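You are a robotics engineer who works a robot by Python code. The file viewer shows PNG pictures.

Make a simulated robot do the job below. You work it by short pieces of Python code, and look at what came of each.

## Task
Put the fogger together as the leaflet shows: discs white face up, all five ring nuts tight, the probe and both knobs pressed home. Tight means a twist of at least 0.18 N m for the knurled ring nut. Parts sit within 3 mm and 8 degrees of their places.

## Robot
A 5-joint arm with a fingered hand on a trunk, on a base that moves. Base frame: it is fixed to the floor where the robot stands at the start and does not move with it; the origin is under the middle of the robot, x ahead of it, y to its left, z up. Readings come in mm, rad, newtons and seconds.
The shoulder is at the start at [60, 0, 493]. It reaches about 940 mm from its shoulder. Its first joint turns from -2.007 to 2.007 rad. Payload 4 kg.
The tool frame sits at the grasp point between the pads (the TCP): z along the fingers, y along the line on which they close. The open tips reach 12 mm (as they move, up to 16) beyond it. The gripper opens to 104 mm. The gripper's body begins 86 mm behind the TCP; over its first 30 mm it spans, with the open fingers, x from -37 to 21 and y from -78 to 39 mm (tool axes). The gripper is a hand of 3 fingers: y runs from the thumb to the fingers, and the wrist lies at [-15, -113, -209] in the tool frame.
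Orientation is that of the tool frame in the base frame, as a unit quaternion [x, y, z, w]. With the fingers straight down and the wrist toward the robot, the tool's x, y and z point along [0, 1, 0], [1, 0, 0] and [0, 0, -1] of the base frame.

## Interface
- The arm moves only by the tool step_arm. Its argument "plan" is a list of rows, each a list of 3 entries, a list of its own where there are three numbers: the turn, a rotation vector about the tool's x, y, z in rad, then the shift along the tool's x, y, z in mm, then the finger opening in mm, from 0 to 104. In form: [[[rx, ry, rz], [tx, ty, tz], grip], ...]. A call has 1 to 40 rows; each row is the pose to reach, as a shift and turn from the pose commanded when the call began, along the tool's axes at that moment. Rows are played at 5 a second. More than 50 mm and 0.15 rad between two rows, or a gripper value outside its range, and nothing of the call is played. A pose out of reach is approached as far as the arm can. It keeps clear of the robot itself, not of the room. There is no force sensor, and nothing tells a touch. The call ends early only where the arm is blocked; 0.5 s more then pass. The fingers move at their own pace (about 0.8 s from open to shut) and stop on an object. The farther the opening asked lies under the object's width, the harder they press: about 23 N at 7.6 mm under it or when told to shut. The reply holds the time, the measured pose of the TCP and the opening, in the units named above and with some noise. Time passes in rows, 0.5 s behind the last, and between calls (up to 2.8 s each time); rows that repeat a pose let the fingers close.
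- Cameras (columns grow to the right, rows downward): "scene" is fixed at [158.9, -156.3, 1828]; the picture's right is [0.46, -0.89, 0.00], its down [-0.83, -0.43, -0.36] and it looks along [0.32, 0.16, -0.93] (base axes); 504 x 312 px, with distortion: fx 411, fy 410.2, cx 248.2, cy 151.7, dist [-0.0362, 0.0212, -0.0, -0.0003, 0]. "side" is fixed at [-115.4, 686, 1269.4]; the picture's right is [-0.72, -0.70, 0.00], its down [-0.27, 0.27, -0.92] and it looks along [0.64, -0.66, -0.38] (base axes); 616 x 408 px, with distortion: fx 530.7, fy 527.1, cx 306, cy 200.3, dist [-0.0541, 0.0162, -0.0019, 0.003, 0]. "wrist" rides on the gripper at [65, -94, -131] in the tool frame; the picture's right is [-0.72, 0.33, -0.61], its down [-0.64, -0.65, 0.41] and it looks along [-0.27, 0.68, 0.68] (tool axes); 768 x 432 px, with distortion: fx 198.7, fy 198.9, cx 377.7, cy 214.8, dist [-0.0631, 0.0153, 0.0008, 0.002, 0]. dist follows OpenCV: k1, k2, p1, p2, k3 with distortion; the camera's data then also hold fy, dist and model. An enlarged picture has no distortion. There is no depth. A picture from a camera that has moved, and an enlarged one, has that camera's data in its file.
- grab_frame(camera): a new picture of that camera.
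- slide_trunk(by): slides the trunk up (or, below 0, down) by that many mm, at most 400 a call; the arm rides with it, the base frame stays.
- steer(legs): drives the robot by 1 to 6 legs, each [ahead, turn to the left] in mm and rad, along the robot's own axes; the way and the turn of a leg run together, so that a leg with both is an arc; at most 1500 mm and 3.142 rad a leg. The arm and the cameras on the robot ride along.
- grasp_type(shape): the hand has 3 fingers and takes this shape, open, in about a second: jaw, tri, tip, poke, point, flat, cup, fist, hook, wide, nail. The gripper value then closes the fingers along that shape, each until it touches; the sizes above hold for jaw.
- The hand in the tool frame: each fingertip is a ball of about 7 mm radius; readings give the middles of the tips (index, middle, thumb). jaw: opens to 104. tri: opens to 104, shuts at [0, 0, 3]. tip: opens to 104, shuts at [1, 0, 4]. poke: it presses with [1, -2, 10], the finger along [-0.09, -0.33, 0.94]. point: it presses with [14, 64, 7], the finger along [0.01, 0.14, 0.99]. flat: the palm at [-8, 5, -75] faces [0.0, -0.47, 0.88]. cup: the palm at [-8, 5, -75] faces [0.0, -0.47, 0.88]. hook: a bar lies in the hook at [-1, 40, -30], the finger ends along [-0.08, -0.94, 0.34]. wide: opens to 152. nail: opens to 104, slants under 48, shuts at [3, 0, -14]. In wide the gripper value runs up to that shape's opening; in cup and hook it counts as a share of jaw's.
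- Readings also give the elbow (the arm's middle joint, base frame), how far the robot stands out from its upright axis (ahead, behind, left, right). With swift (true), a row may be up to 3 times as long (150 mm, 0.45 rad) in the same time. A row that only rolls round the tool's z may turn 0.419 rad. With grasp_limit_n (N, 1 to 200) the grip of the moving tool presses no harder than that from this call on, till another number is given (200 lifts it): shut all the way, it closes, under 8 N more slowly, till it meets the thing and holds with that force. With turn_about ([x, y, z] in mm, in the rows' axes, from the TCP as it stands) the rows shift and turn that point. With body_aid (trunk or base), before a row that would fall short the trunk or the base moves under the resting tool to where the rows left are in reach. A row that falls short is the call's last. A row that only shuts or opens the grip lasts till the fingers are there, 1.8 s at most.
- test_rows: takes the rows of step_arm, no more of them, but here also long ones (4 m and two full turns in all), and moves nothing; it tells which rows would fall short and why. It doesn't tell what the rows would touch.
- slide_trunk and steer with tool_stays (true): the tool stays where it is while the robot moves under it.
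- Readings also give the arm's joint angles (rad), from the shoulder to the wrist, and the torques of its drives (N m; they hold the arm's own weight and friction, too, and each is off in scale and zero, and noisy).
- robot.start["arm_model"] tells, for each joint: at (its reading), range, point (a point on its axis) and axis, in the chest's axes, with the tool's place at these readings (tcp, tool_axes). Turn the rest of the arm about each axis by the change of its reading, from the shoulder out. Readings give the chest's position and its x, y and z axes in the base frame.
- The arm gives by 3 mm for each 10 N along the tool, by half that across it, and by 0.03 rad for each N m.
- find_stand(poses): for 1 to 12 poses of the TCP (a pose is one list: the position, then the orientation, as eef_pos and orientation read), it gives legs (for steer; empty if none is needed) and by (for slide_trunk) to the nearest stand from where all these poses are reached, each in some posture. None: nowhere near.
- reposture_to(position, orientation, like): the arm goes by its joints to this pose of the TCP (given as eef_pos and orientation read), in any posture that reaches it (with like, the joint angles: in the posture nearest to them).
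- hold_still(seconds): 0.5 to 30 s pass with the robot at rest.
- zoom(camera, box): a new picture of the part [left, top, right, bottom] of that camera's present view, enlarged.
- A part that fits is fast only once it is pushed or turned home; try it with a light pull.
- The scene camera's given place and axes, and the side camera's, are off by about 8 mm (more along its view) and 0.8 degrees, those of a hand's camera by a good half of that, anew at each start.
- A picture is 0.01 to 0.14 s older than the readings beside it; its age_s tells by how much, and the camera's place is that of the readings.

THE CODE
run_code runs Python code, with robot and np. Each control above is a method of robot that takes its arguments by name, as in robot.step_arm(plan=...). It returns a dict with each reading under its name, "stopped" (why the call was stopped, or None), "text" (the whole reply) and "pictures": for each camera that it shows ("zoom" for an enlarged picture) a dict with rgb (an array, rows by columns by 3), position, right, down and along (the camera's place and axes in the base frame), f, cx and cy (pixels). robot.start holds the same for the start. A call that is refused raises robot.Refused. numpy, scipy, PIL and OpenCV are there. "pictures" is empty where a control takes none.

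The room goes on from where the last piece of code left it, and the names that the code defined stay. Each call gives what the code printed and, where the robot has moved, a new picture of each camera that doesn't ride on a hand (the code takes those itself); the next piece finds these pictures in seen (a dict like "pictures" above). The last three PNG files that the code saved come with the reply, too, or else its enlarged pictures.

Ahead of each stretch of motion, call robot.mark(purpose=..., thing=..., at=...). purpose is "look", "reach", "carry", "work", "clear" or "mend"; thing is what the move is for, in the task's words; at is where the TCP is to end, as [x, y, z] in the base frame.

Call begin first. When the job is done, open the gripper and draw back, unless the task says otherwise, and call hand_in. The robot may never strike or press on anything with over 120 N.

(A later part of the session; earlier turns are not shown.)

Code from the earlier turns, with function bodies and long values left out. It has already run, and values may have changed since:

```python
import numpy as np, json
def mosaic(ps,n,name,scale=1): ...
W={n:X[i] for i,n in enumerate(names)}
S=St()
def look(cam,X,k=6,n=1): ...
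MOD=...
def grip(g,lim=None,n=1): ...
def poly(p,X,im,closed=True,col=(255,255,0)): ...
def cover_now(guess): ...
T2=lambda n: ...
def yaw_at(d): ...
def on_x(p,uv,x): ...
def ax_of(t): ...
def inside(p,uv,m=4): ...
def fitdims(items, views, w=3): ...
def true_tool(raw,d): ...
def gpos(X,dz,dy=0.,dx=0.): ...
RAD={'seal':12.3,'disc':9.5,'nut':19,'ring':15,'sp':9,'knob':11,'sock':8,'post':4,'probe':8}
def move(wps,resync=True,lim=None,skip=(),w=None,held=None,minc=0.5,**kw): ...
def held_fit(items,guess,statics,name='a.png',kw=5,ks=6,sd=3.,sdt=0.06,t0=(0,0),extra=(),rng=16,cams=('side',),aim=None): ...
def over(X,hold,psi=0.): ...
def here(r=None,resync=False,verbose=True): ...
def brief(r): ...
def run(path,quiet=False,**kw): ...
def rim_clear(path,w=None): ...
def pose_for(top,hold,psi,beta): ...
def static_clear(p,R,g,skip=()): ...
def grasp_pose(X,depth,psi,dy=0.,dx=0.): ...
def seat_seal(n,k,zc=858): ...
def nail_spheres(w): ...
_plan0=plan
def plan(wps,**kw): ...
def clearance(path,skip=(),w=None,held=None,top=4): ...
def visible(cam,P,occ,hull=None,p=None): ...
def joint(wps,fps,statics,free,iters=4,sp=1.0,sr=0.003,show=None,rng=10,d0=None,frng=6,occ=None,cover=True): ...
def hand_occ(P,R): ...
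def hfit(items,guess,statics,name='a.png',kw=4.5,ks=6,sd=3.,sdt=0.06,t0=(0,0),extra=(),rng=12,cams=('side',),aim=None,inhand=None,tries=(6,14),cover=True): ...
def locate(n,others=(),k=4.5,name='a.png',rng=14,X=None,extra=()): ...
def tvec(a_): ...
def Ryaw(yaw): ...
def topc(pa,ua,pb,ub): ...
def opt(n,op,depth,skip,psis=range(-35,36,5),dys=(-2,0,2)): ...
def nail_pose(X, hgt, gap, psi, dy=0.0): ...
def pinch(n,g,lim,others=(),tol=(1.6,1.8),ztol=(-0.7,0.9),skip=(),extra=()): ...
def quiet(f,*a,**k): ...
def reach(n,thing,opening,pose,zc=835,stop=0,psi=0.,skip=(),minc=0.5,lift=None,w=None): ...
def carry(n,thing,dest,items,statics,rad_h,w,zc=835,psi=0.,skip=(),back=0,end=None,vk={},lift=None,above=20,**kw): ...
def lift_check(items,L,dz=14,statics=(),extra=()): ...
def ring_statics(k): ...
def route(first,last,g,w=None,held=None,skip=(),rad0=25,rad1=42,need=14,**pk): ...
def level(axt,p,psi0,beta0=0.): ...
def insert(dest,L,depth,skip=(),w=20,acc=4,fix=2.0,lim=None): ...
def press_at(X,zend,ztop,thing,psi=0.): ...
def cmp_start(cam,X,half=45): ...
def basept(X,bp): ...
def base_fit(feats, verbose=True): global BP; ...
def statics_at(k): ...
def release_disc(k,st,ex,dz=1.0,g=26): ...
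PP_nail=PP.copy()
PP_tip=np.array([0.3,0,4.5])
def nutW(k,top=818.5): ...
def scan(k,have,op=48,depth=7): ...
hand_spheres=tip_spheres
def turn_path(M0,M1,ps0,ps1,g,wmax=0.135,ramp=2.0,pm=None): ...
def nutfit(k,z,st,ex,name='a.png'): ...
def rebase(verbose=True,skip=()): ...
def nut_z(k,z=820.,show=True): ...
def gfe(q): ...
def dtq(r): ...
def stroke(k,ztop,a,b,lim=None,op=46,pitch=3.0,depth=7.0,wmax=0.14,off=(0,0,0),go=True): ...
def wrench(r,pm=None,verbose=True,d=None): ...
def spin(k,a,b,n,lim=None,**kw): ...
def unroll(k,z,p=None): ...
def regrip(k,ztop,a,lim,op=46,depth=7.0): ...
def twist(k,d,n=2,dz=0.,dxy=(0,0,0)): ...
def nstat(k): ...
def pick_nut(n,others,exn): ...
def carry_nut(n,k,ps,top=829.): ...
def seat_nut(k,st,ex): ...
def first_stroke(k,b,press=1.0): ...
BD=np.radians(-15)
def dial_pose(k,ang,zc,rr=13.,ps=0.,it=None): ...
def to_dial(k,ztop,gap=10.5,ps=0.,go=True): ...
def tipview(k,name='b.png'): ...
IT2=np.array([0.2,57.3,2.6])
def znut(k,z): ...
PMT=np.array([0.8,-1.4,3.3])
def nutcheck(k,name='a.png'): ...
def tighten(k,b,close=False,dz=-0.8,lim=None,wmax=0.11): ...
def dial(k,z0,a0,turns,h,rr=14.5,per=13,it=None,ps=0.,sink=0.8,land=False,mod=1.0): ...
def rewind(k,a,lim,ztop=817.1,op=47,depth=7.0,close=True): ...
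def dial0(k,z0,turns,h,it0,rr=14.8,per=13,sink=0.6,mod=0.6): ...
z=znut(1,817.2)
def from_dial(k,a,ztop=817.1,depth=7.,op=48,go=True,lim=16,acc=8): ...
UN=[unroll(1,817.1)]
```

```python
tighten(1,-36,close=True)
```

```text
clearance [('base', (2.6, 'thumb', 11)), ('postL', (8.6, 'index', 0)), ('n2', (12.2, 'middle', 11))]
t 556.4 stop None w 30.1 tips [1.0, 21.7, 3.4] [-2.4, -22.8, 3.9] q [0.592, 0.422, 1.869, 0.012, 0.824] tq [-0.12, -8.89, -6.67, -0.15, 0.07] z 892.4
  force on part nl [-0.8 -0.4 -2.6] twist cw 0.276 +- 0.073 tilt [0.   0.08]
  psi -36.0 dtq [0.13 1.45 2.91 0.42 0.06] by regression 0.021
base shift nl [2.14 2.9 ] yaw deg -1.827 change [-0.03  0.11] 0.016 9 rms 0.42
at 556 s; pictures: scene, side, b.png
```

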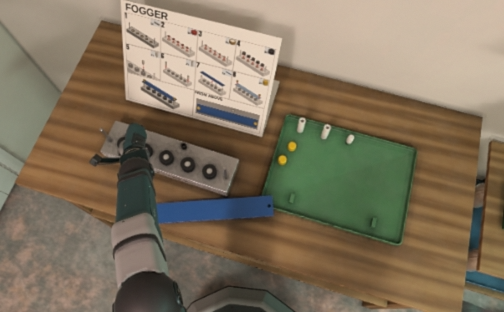

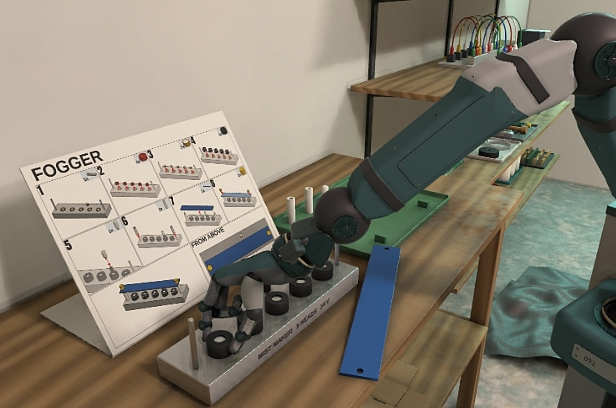

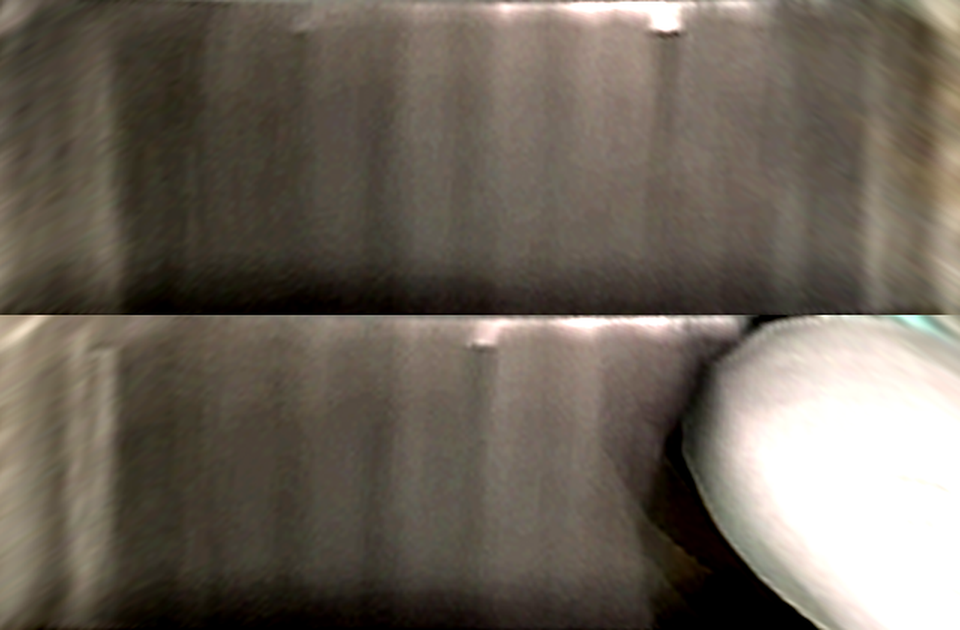

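```python
rewind(1,5,17)
tighten(1,-26,dz=-0.5,lim=21)
```

```text
clearance [('postL', (7.0, 'index', 10)), ('n2', (12.1, 'middle', 0)), ('d2', (22.1, 'middle', 0))]
t 560.7 stop None w 29.3 tips [0.1, 21.6, 4.1] [1.8, -24.6, 3.2] q [0.552, 0.501, 1.604, 0.387, -0.11] tq [-0.35, -11.52, -10.27, -0.27, 0.04] z 893.5
  force on part nl [-0.9 -0.5  0.3] twist cw 0.013 +- 0.033 tilt [ 0.   -0.02]
  clearance [('base', (2.9, 'thumb', 7)), ('postL', (7.6, 'index', 0)), ('n2', (17.7, 'thumb', 0))]
t 562.8 stop None w 26.4 tips [-0.9, 22.5, 4.4] [-4.3, -23.0, 1.9] q [0.583, 0.45, 1.749, 0.209, 0.578] tq [-1.21, -10.01, -7.03, 0.09, 0.17] z 893.5
  force on part nl [-3.3 -0.1 -1.5] twist cw 0.308 +- 0.053 tilt [0.   0.06]
  psi -26.0 dtq [-0.96  0.82  2.88  0.61  0.15] by regression 0.079
base shift nl [2.1  2.98] yaw deg -1.839 change [-0.04  0.07] -0.012 12 rms 2.23
at 563 s; pictures: scene, side, b.png
```

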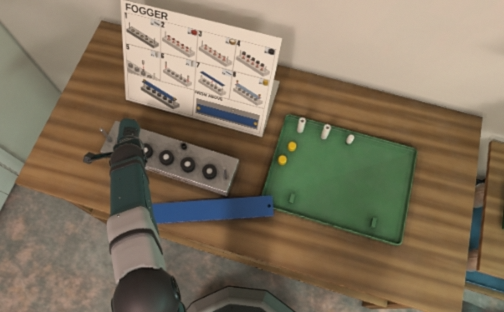

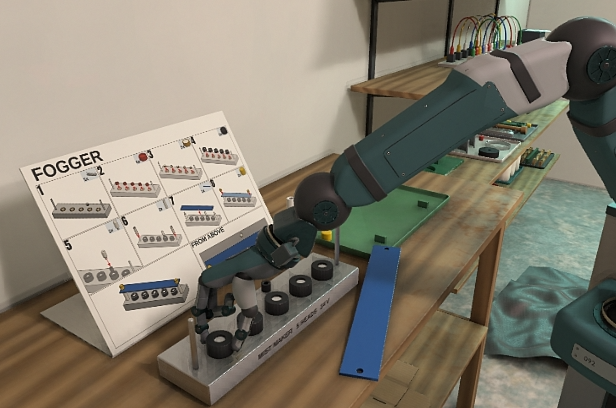

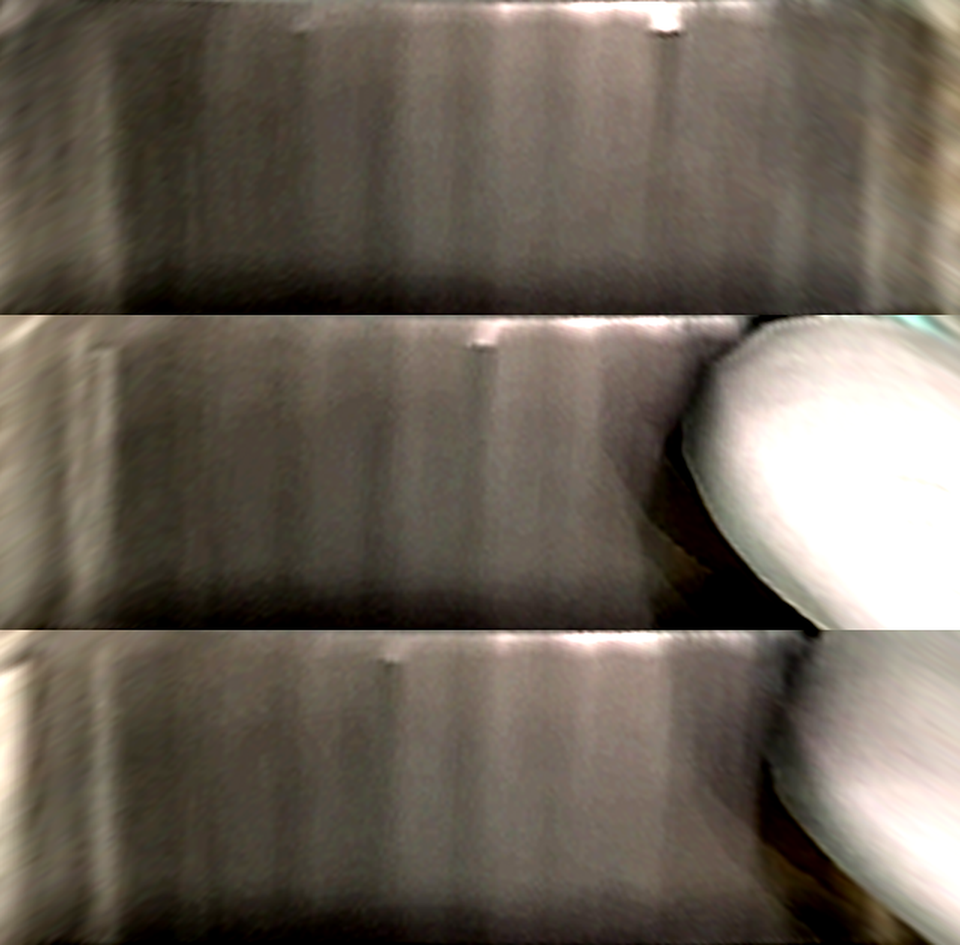

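```python
tighten(1,-39,dz=-0.2,lim=24,wmax=0.09)
```

```text
clearance [('base', (2.7, 'thumb', 5)), ('n2', (9.2, 'middle', 5)), ('d2', (19.2, 'middle', 5))]
t 564.3 stop None w 27.6 tips [-1.4, 22.8, 3.6] [-3.3, -21.8, 2.3] q [0.59, 0.417, 1.918, -0.082, 0.901] tq [-3.2, -9.45, -6.77, 0.0, 0.25] z 893.5
  force on part nl [-5.9  2.2 -0.8] twist cw 0.504 +- 0.082 tilt [0.   0.05]
  psi -39.0 dtq [-2.95  0.73  2.62  0.59  0.24] by regression 0.084
base shift nl [2.12 2.92] yaw deg -1.842 change [ 0.01 -0.06] -0.003 8 rms 0.4
at 564 s; pictures: scene, side, b.png
```

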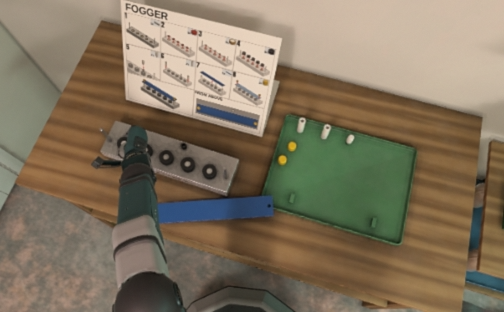

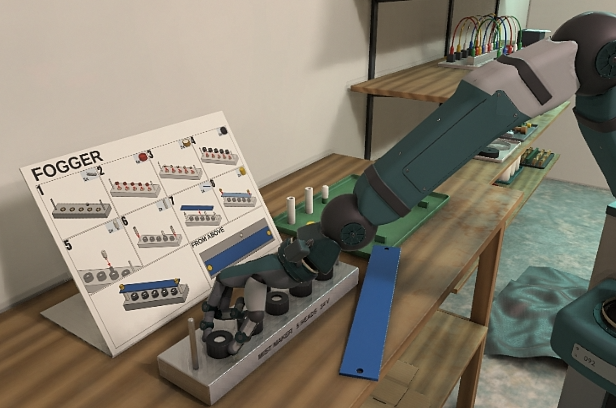

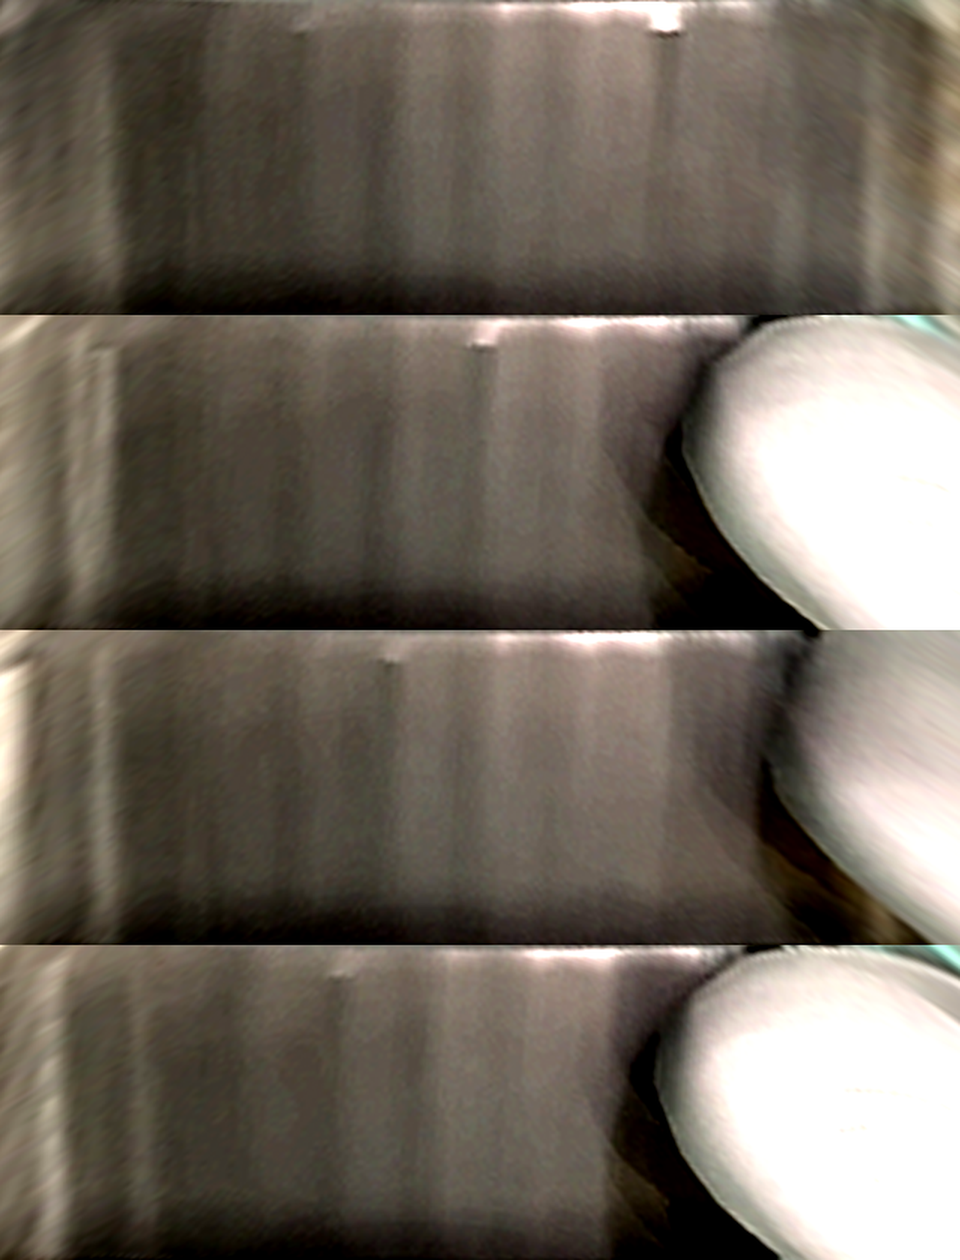

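```python
rewind(1,5,17)
tighten(1,-20,dz=-0.5,lim=23)
```

```text
clearance [('postL', (7.0, 'index', 10)), ('n2', (9.3, 'middle', 0)), ('d2', (19.2, 'middle', 0))]
t 568.8 stop None w 31.2 tips [-1.0, 22.3, 3.3] [0.2, -24.3, 2.9] q [0.552, 0.501, 1.607, 0.386, -0.108] tq [-0.43, -11.72, -10.62, -0.36, 0.03] z 893.5
  force on part nl [-0.7 -0.2  0.7] twist cw -0.010 +- 0.033 tilt [ 0.   -0.02]
  clearance [('base', (3.0, 'thumb', 6)), ('postL', (7.6, 'index', 0)), ('n2', (17.7, 'thumb', 0))]
t 570.7 stop None w 28.8 tips [1.6, 21.8, 4.5] [-9.2, -22.2, 1.2] q [0.574, 0.468, 1.696, 0.284, 0.435] tq [0.12, -10.05, -7.86, 0.13, 0.22] z 893.5
  force on part nl [-1.9 -1.5 -1.6] twist cw 0.383 +- 0.046 tilt [0.   0.03]
  psi -20.0 dtq [0.37 1.02 2.15 0.63 0.2 ] by regression 0.211
base shift nl [2.15 2.92] yaw deg -1.825 change [0.04 0.  ] 0.017 13 rms 0.41
at 571 s; pictures: scene, side, b.png
```

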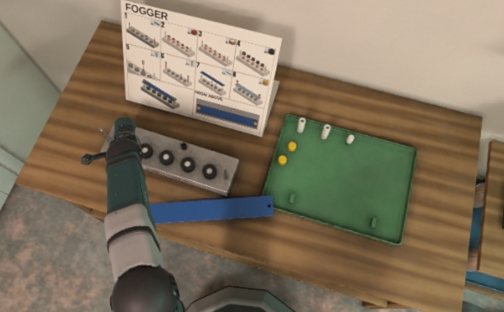

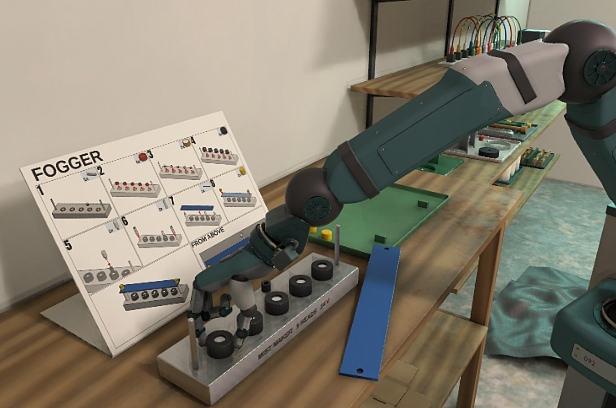

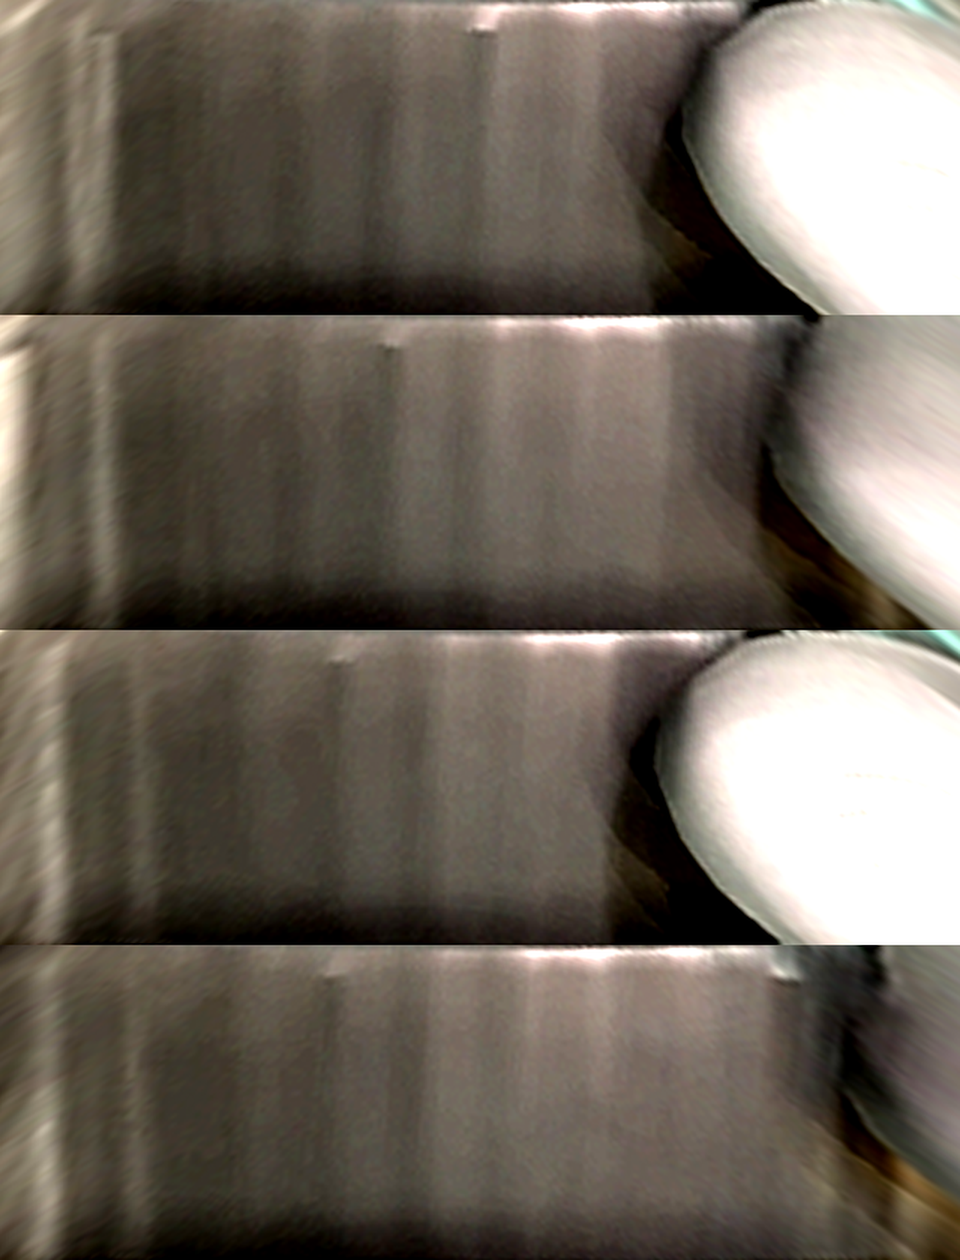

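```python
tighten(1,-32,dz=-0.2,lim=24,wmax=0.09)
```

```text
clearance [('base', (2.7, 'thumb', 4)), ('n2', (16.0, 'middle', 4)), ('d2', (25.9, 'middle', 4))]
t 572.2 stop None w 29.7 tips [1.7, 23.9, 4.3] [3.2, -21.1, 2.3] q [0.583, 0.433, 1.82, 0.093, 0.716] tq [2.26, -10.2, -7.47, 0.03, 0.2] z 893.4
  force on part nl [-0.7 -4.7 -0.4] twist cw 0.510 +- 0.063 tilt [0.   0.04]
  psi -32.0 dtq [2.51 0.34 2.25 0.58 0.18] by regression 0.311
base shift nl [2.12 2.96] yaw deg -1.839 change [-0.03  0.04] -0.014 10 rms 0.42
at 572 s; pictures: scene, side, b.png
```

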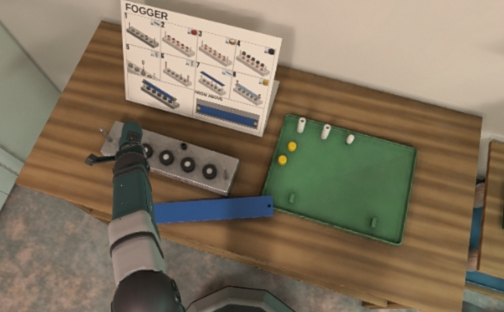

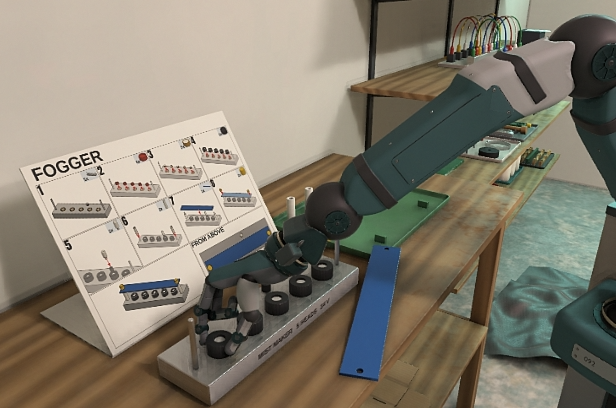

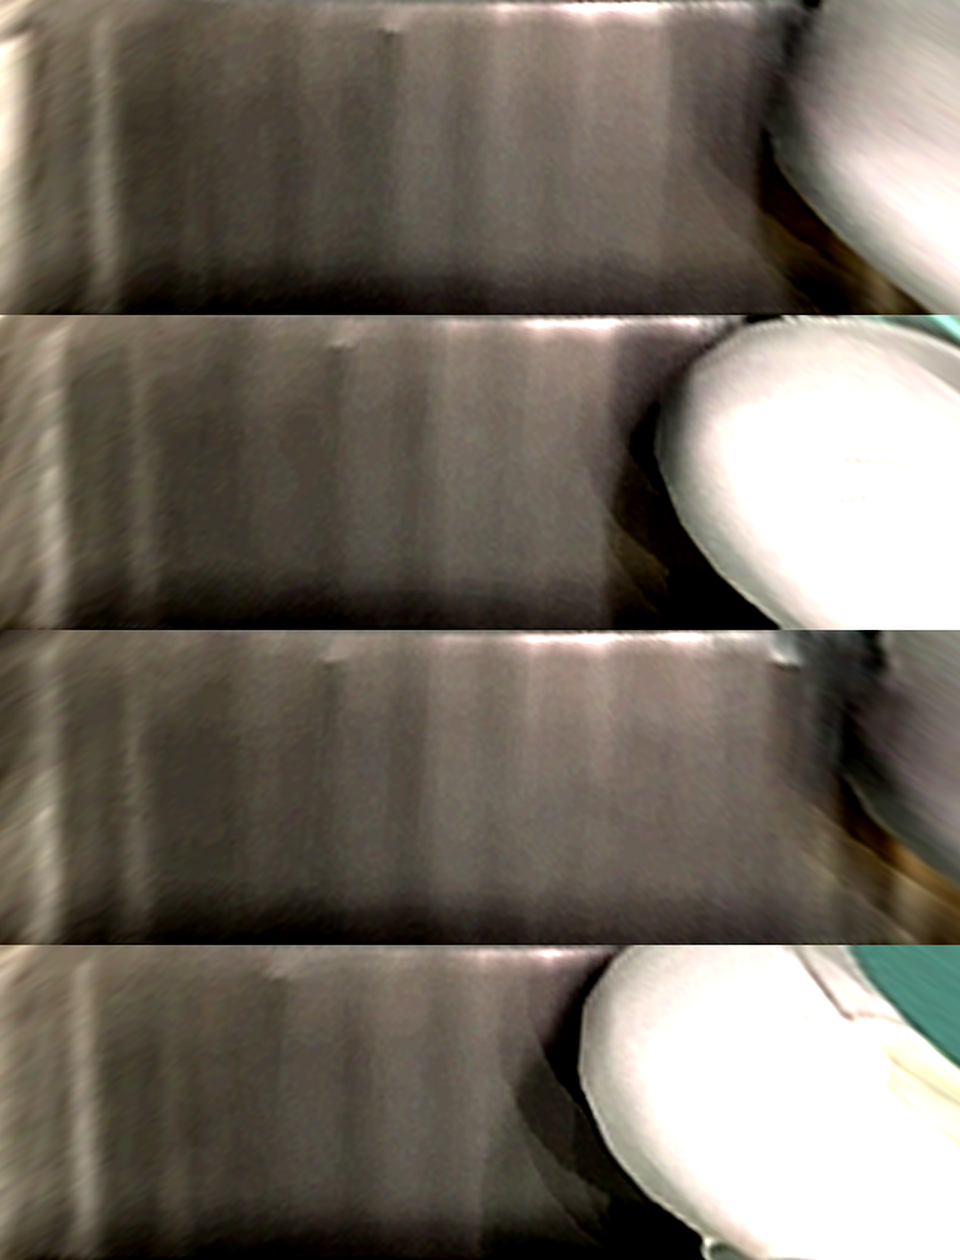

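```python
robot.mark(purpose='clear',thing='ring nut',at=S.P.tolist())
grip(50,8)
rebase();UN.append(unroll(1,817.1))
a=robot.zoom(camera='side',box=[60,228,160,300])['pictures']['zoom']['rgb']
b=look('side',W['probe']-[0,0,20],8,4)['rgb'];c=look('scene',W['probe']-[0,0,20],8,4)['rgb'];d=look('scene',W['sock'],8,4)['rgb']
mosaic([a,b,c,d],2,'a.png',1.2);mosaic(UN[-2:],1,'b.png',1)
print(MOD['probe'],MOD['sock'],MOD['sp'],MOD['knob'],MOD['post'],RAD)
```

```text
t 573.5 stop None w 50.6 tips [0.6, 32.5, 4.2] [-0.1, -34.6, 3.0] q [0.592, 0.433, 1.82, 0.099, 0.724] tq [-0.25, -10.51, -9.85, -0.55, 0.01] z 893.5
  read nl [438.16 269.56 812.63] dP(nl) [-0.02 -0.24  0.7 ] dR(nl mrad) [-0.85  1.4   0.78]
base shift nl [2.12 2.92] yaw deg -1.827 change [ 0.   -0.04] 0.012 11 rms 0.29
[('s', 7.9, -4, -28), ('c', 7.9, -30, 'front'), ('c', 6, -0.3, (130, 230))] [('c', 8, 0, 'back'), ('c', 8, -13.6, 'front'), ('s', 8, -1.5, -12), ('c', 4.1, -0.8, (-70, 70))] [('c', 8.9, 0, 'back'), ('c', 4.5, 0, 'all'), ('s', 8.9, -3, -55), ('c', 8.9, -60, 'front')] [('c', 10.6, -1, 'back'), ('s', 11, -3, -15), ('c', 11, -17.5, 'front')] [('c', 3.7, -0.5, 'back'), ('s', 3.9, -3, -60)] {'seal': 12.3, 'disc': 9.5, 'nut': 19, 'ring': 15, 'sp': 9, 'knob': 11, 'sock': 8, 'post': 4, 'probe': 8, 's': 12.3, 'd': 9.5, 'n': 19}
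at 573 s; pictures: scene, side, a.png, b.png
```

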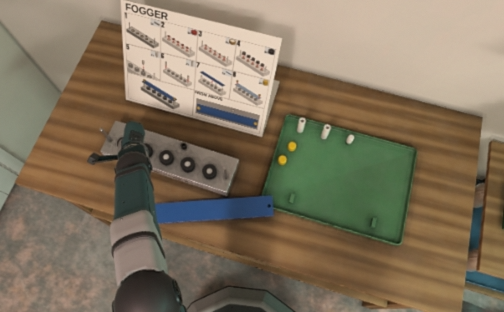

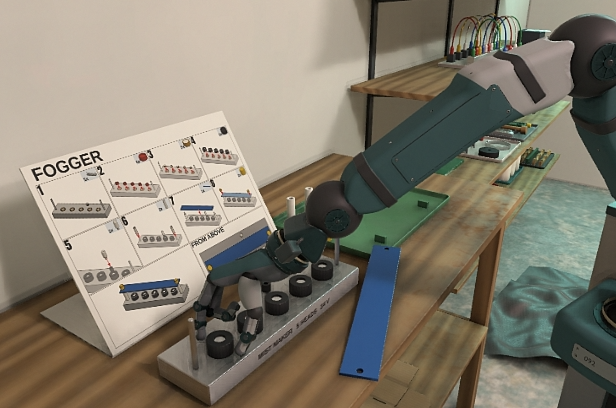

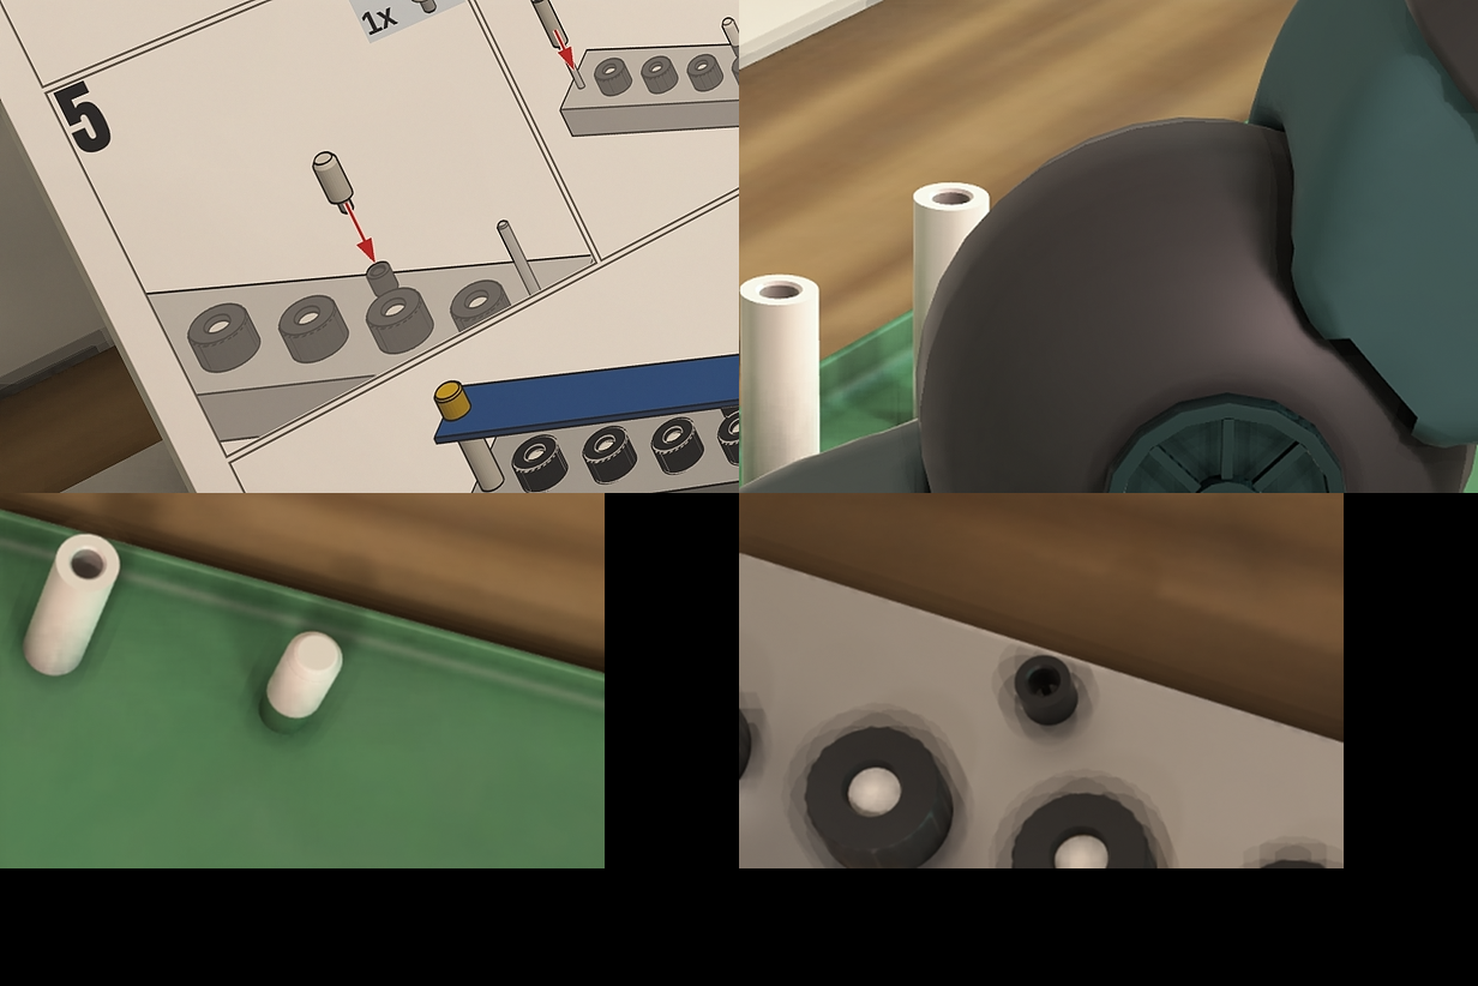

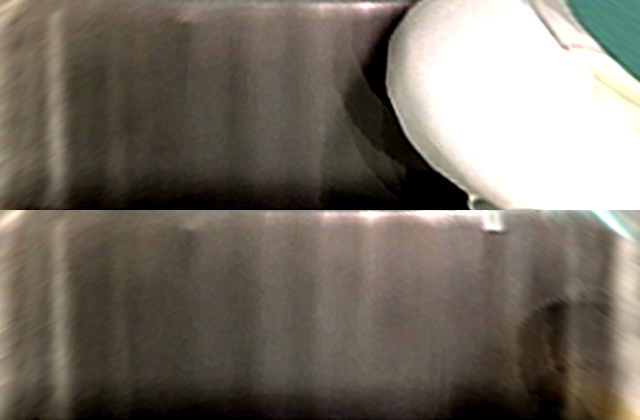

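```python
print(PP_tip,PP_nail)
for dep in (10,15):
    opt('probe',34,dep,[],psis=(-10,0,10),dys=(0,))
    for g in (14,34):
        p,R=grasp_pose(np.r_[W['sock'][:2],840.7],dep,0.);print(dep,g,static_clear(p,R,g,('sock',)))
# the held probe against the hand's other links
for g in(12,16,34):
    C,r,L=hand_spheres(g)
    for dep in(10,15,25):
        dr=np.hypot(C[:,0],C[:,1]+1)-8;dz=-(C[:,2]-(3.5-dep));D=np.where((dr<0)&(dz<0),np.maximum(dr,dz),np.hypot(np.maximum(dr,0),np.maximum(dz,0)))-r
        print(g,dep,{l:round(min(D[i] for i in range(len(L)) if L[i]==l),1) for l in set(L)})
```

```text
[0.3 0.  4.5] [  2.   -0.3 -14.2]
probe -10:19.5/0(rim t) 0:18.9/0(rim t) 10:18.6/0(rim t)
10 14 ('n4', 19.0, 'thumb', 99)
10 34 ('n4', 11.2, 'thumb', 99)
probe -10:15.1/0(rim t) 0:14.3/0(rim t) 10:13.9/0(rim t)
15 14 ('n4', 16.0, 'thumb', 99)
15 34 ('n4', 8.0, 'thumb', 99)
12 10 {'thumb': np.float64(-4.0), 'palm': np.float64(62.2), 'wrist': np.float64(114.7), 'camera': np.float64(148.8), 'index': np.float64(-1.0), 'middle': np.float64(14.5)}
12 15 {'thumb': np.float64(-4.0), 'palm': np.float64(57.3), 'wrist': np.float64(110.1), 'camera': np.float64(145.0), 'index': np.float64(-1.0), 'middle': np.float64(9.6)}
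12 25 {'thumb': np.float64(-4.0), 'palm': np.float64(47.6), 'wrist': np.float64(101.1), 'camera': np.float64(137.7), 'index': np.float64(-1.0), 'middle': np.float64(0.3)}
16 10 {'thumb': np.float64(-2.0), 'palm': np.float64(62.2), 'wrist': np.float64(114.7), 'camera': np.float64(148.8), 'index': np.float64(1.0), 'middle': np.float64(14.5)}
16 15 {'thumb': np.float64(-2.0), 'palm': np.float64(57.3), 'wrist': np.float64(110.1), 'camera': np.float64(145.0), 'index': np.float64(1.0), 'middle': np.float64(9.6)}
16 25 {'thumb': np.float64(-2.0), 'palm': np.float64(47.6), 'wrist': np.float64(101.1), 'camera': np.float64(137.7), 'index': np.float64(1.0), 'middle': np.float64(0.3)}
34 10 {'thumb': np.float64(7.0), 'palm': np.float64(62.2), 'wrist': np.float64(114.7), 'camera': np.float64(148.8), 'index': np.float64(10.0), 'middle': np.float64(14.5)}
34 15 {'thumb': np.float64(7.0), 'palm': np.float64(57.3), 'wrist': np.float64(110.1), 'camera': np.float64(145.0), 'index': np.float64(10.0), 'middle': np.float64(9.6)}
34 25 {'thumb': np.float64(7.0), 'palm': np.float64(47.6), 'wrist': np.float64(101.1), 'camera': np.float64(137.7), 'index': np.float64(10.0), 'middle': np.float64(0.3)}
at 573 s; pictures: none, as the robot has not moved
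```

```python
ps=0.
r=reach('probe','probe',34,grasp_pose(W['probe'],13,ps,dy=1.0),zc=850,stop=26,psi=ps,skip=('s1','d1','ring1','n1'))
locate('probe',['sp2'],extra=[W['sp2']-[0,0,25]])
```

```text
  at grasp ('sp2', 49.2, 'thumb', np.float64(15.7)) via []
  clearance [('base', (4.1, 'thumb', 0)), ('sp2', (15.0, 'index', 14)), ('n2', (16.9, 'middle', 0)), ('sp1', (19.7, 'index', 13))]
t 577.7 stop None w 33.7 tips [0.0, 24.4, 3.7] [-0.1, -25.2, 2.9] q [1.511, 0.702, 1.239, 0.555, -0.002] tq [-0.1, -13.88, -10.45, -0.52, 0.01] z 893.5
  read nl [ 632.85 -315.92  825.49] dP(nl) [ 0.35 -0.09  0.28] dR(nl mrad) [-0.94  1.32  0.47]
  seen: tool-cmd [ 0.48 -0.02 -0.02] probe in tool [ 0.2  -1.41 17.49] [1.0, 0.88, 1.0, 0.82]
at 578 s; pictures: scene, side, a.png
```

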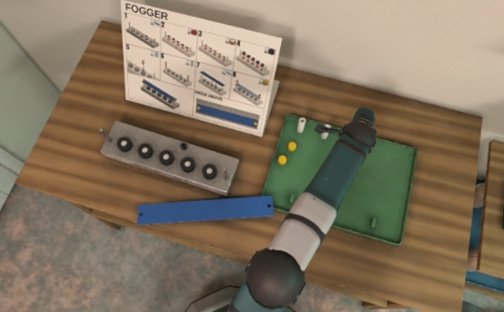

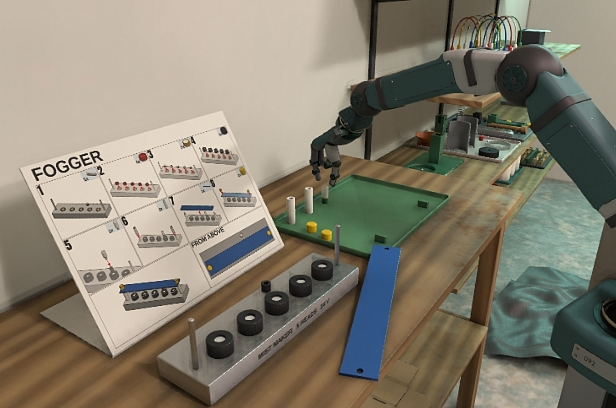

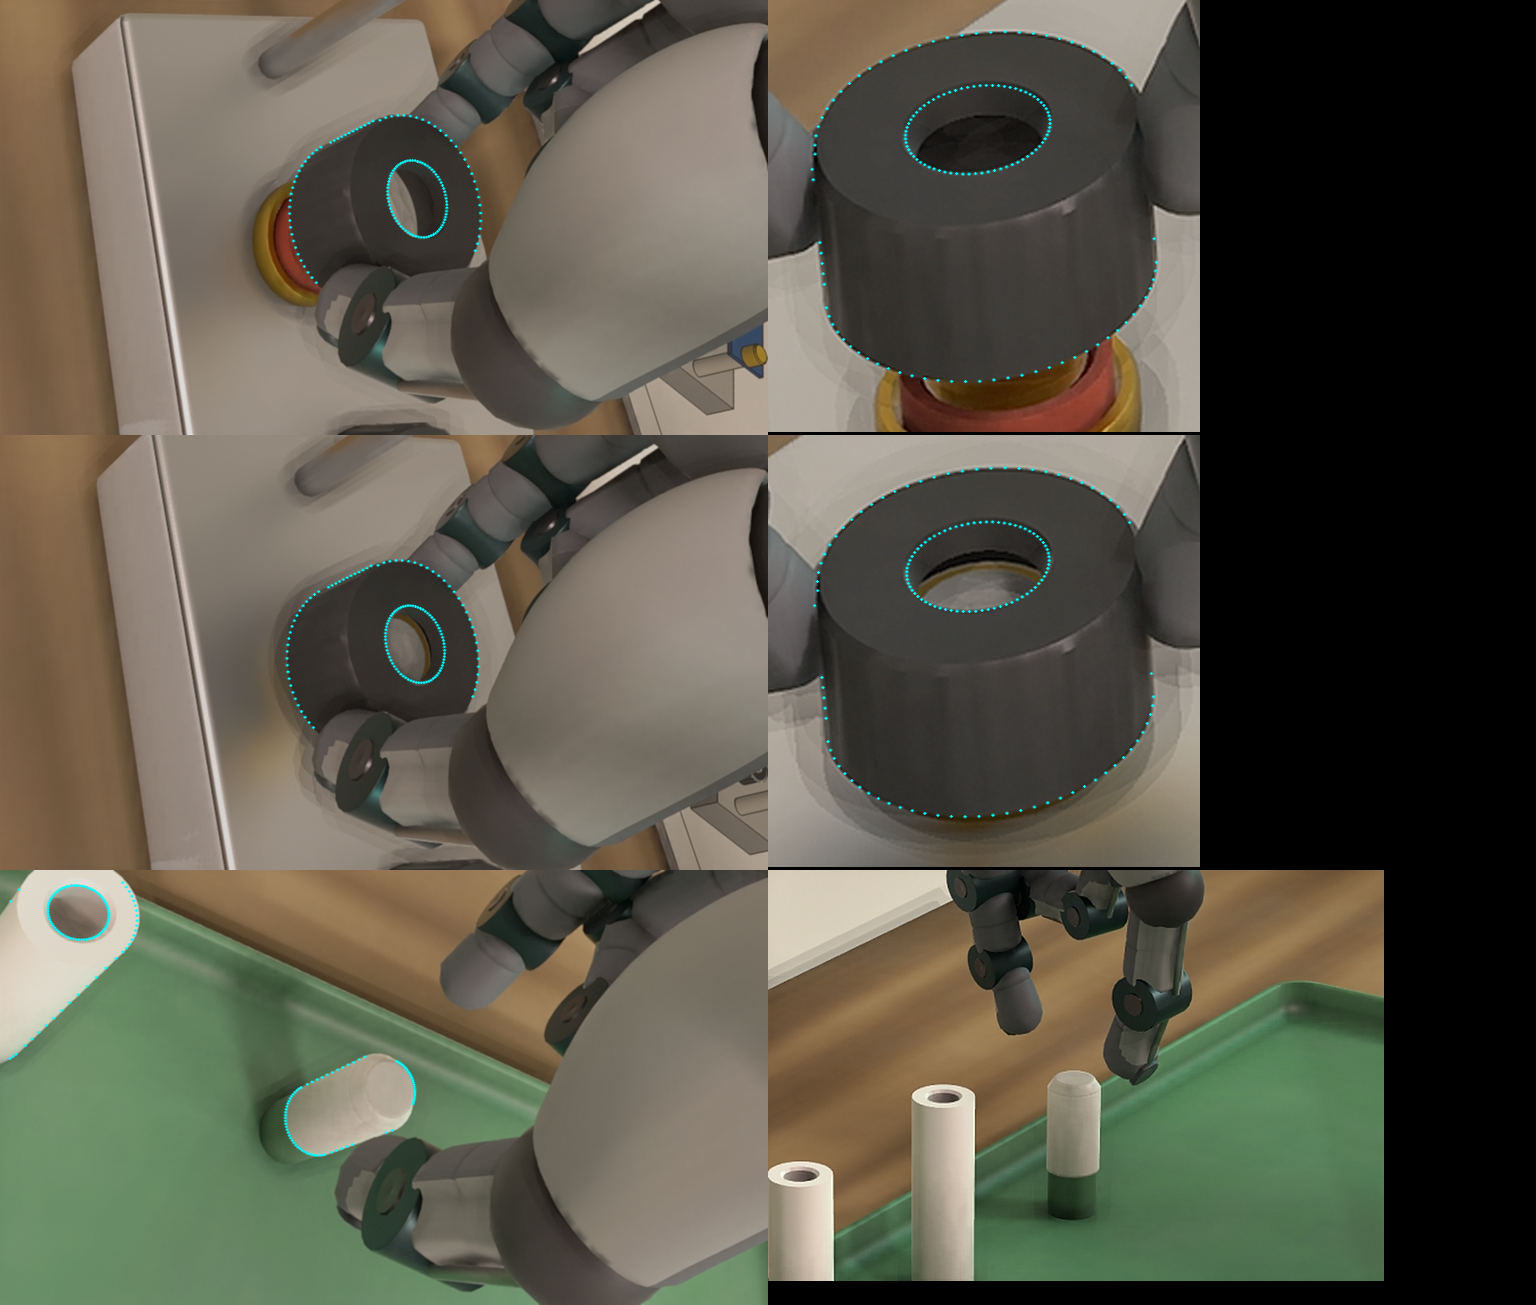

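```python
r=pinch('probe',0,8,['sp2'],extra=[W['sp2']-[0,0,25]],tol=(1.0,1.5))
hfit(MOD['probe'],W['probe'],[(MOD['sp'],W['sp2'])],sd=2,extra=[W['sp2']-[0,0,25]],kw=4.5,cams=('side','scene'))
```

```text
seen: tool-cmd [ 0.48 -0.02 -0.02] probe in tool [ 0.2  -1.41 17.49] [1.0, 0.88, 1.0, 0.82]
  clearance [('sp2', (49.1, 'thumb', 2)), ('sp1', (114.5, 'thumb', 2)), ('knob1', (124.0, 'thumb', 3)), ('knob2', (144.9, 'camera', 3))]
t 578.9 stop None w 33.7 tips [0.0, 24.4, 3.7] [-0.1, -25.2, 2.9] q [1.513, 0.724, 1.276, 0.496, -0.002] tq [-0.06, -13.37, -10.46, -0.54, 0.02] z 893.5
  read nl [ 633.69 -316.47  800.28] dP(nl) [ 1.19 -0.64  1.06] dR(nl mrad) [-0.33 -1.71  0.22]
  seen: tool-cmd [-0.63 -0.2   0.34] probe in tool [ 0.66 -0.47 -8.15] [0.97, 1.0, 0.81]
t 580.2 stop None w 11.6 tips [0.6, 9.6, 4.2] [0.2, -16.4, 2.9] q [1.513, 0.724, 1.276, 0.494, -0.002] tq [-0.24, -13.35, -10.15, -0.39, 0.01] z 893.5
  read nl [ 633.94 -316.62  799.95] dP(nl) [ 2.08 -0.6   0.39] dR(nl mrad) [-0.44 -2.19  0.12]
  part nl [ 629.06 -313.29  808.08] tilt [-4.16  2.72] in tool [ 1.82 -4.23 -9.08] tool-cmd [ 0.74 -0.17 -0.58] {(0, 1): 0.98, (1, 0): 0.82, (1, 1): 1.0, (2, 1): 0.89}
at 580 s; pictures: scene, side, a.png
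```

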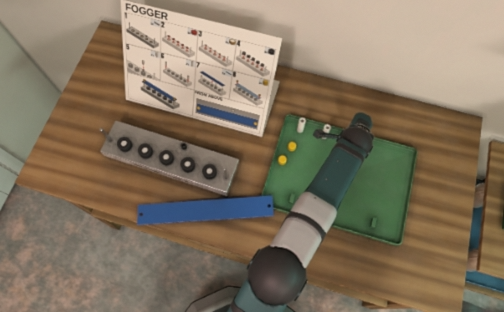

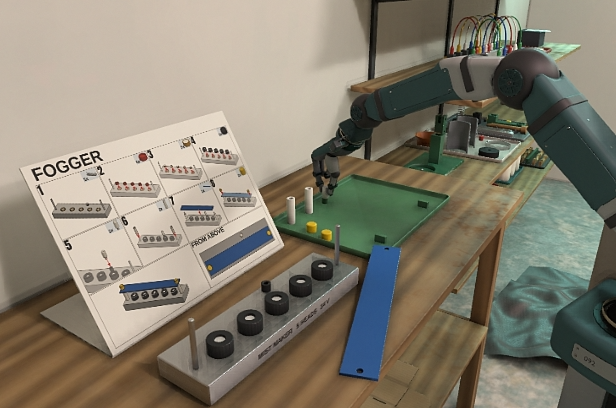

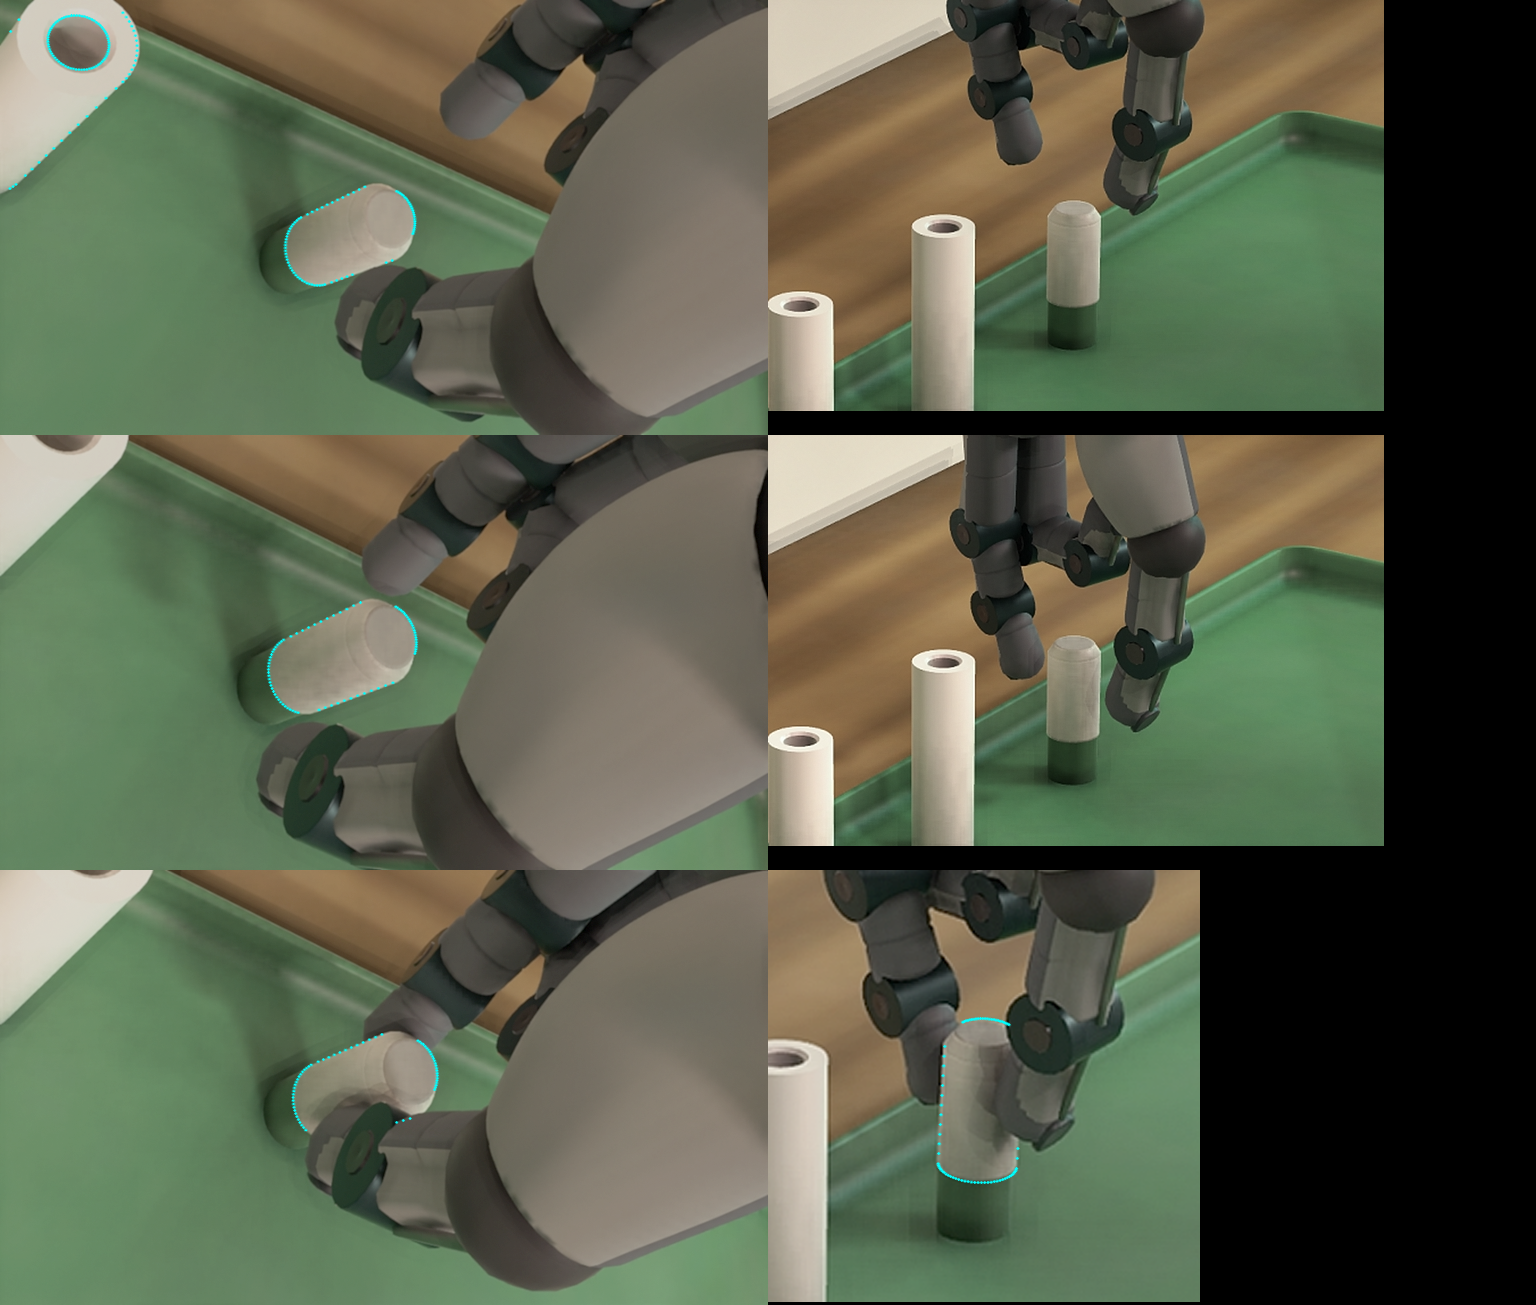

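```python
S.hold=S.Rv.T@(S.C-S.Pv);S.P=0.5*(S.P+S.Pv)
robot.mark(purpose='carry',thing='probe',at=over(np.r_[W['sock'][:2],841.],S.hold,0.).tolist())
d=np.array([0,0,1.])*0.6+0.4*S.ax
r=run([(S.P+d*k,S.R.copy(),0) for k in(2,7,14,20,23)]);here(r,False);wrench(r)
C,ax=hfit(MOD['probe'],None,[(MOD['sp'],W['sp2'])],inhand=S.hold,sdt=.12,extra=[W['sp2']-[0,0,25]],kw=4.5,cams=('side','scene'))
```

```text
t 581.5 stop None w 10.9 tips [0.6, 9.6, 4.2] [0.2, -16.4, 2.9] q [1.513, 0.7, 1.25, 0.546, -0.002] tq [-0.33, -13.41, -11.15, -0.42, 0.03] z 893.5
  read nl [ 632.48 -316.41  823.05] dP(nl) [ 0.91 -0.73  0.82] dR(nl mrad) [-0.78  0.83  0.21]
  force on part nl [-0.1  0.1  0.2] twist cw -0.004 +- 0.032 tilt [-0.   -0.02]
  part nl [ 628.78 -312.57  831.55] tilt [-3.21  2.46] in tool [ 2.2  -4.33 -9.8 ] tool-cmd [ 0.71 -0.2  -0.51] {(0, 0): 0.89, (0, 1): 0.95, (1, 0): 0.84, (1, 1): 0.94, (2, 1): 0.93}
at 582 s; pictures: scene, side, a.png
```

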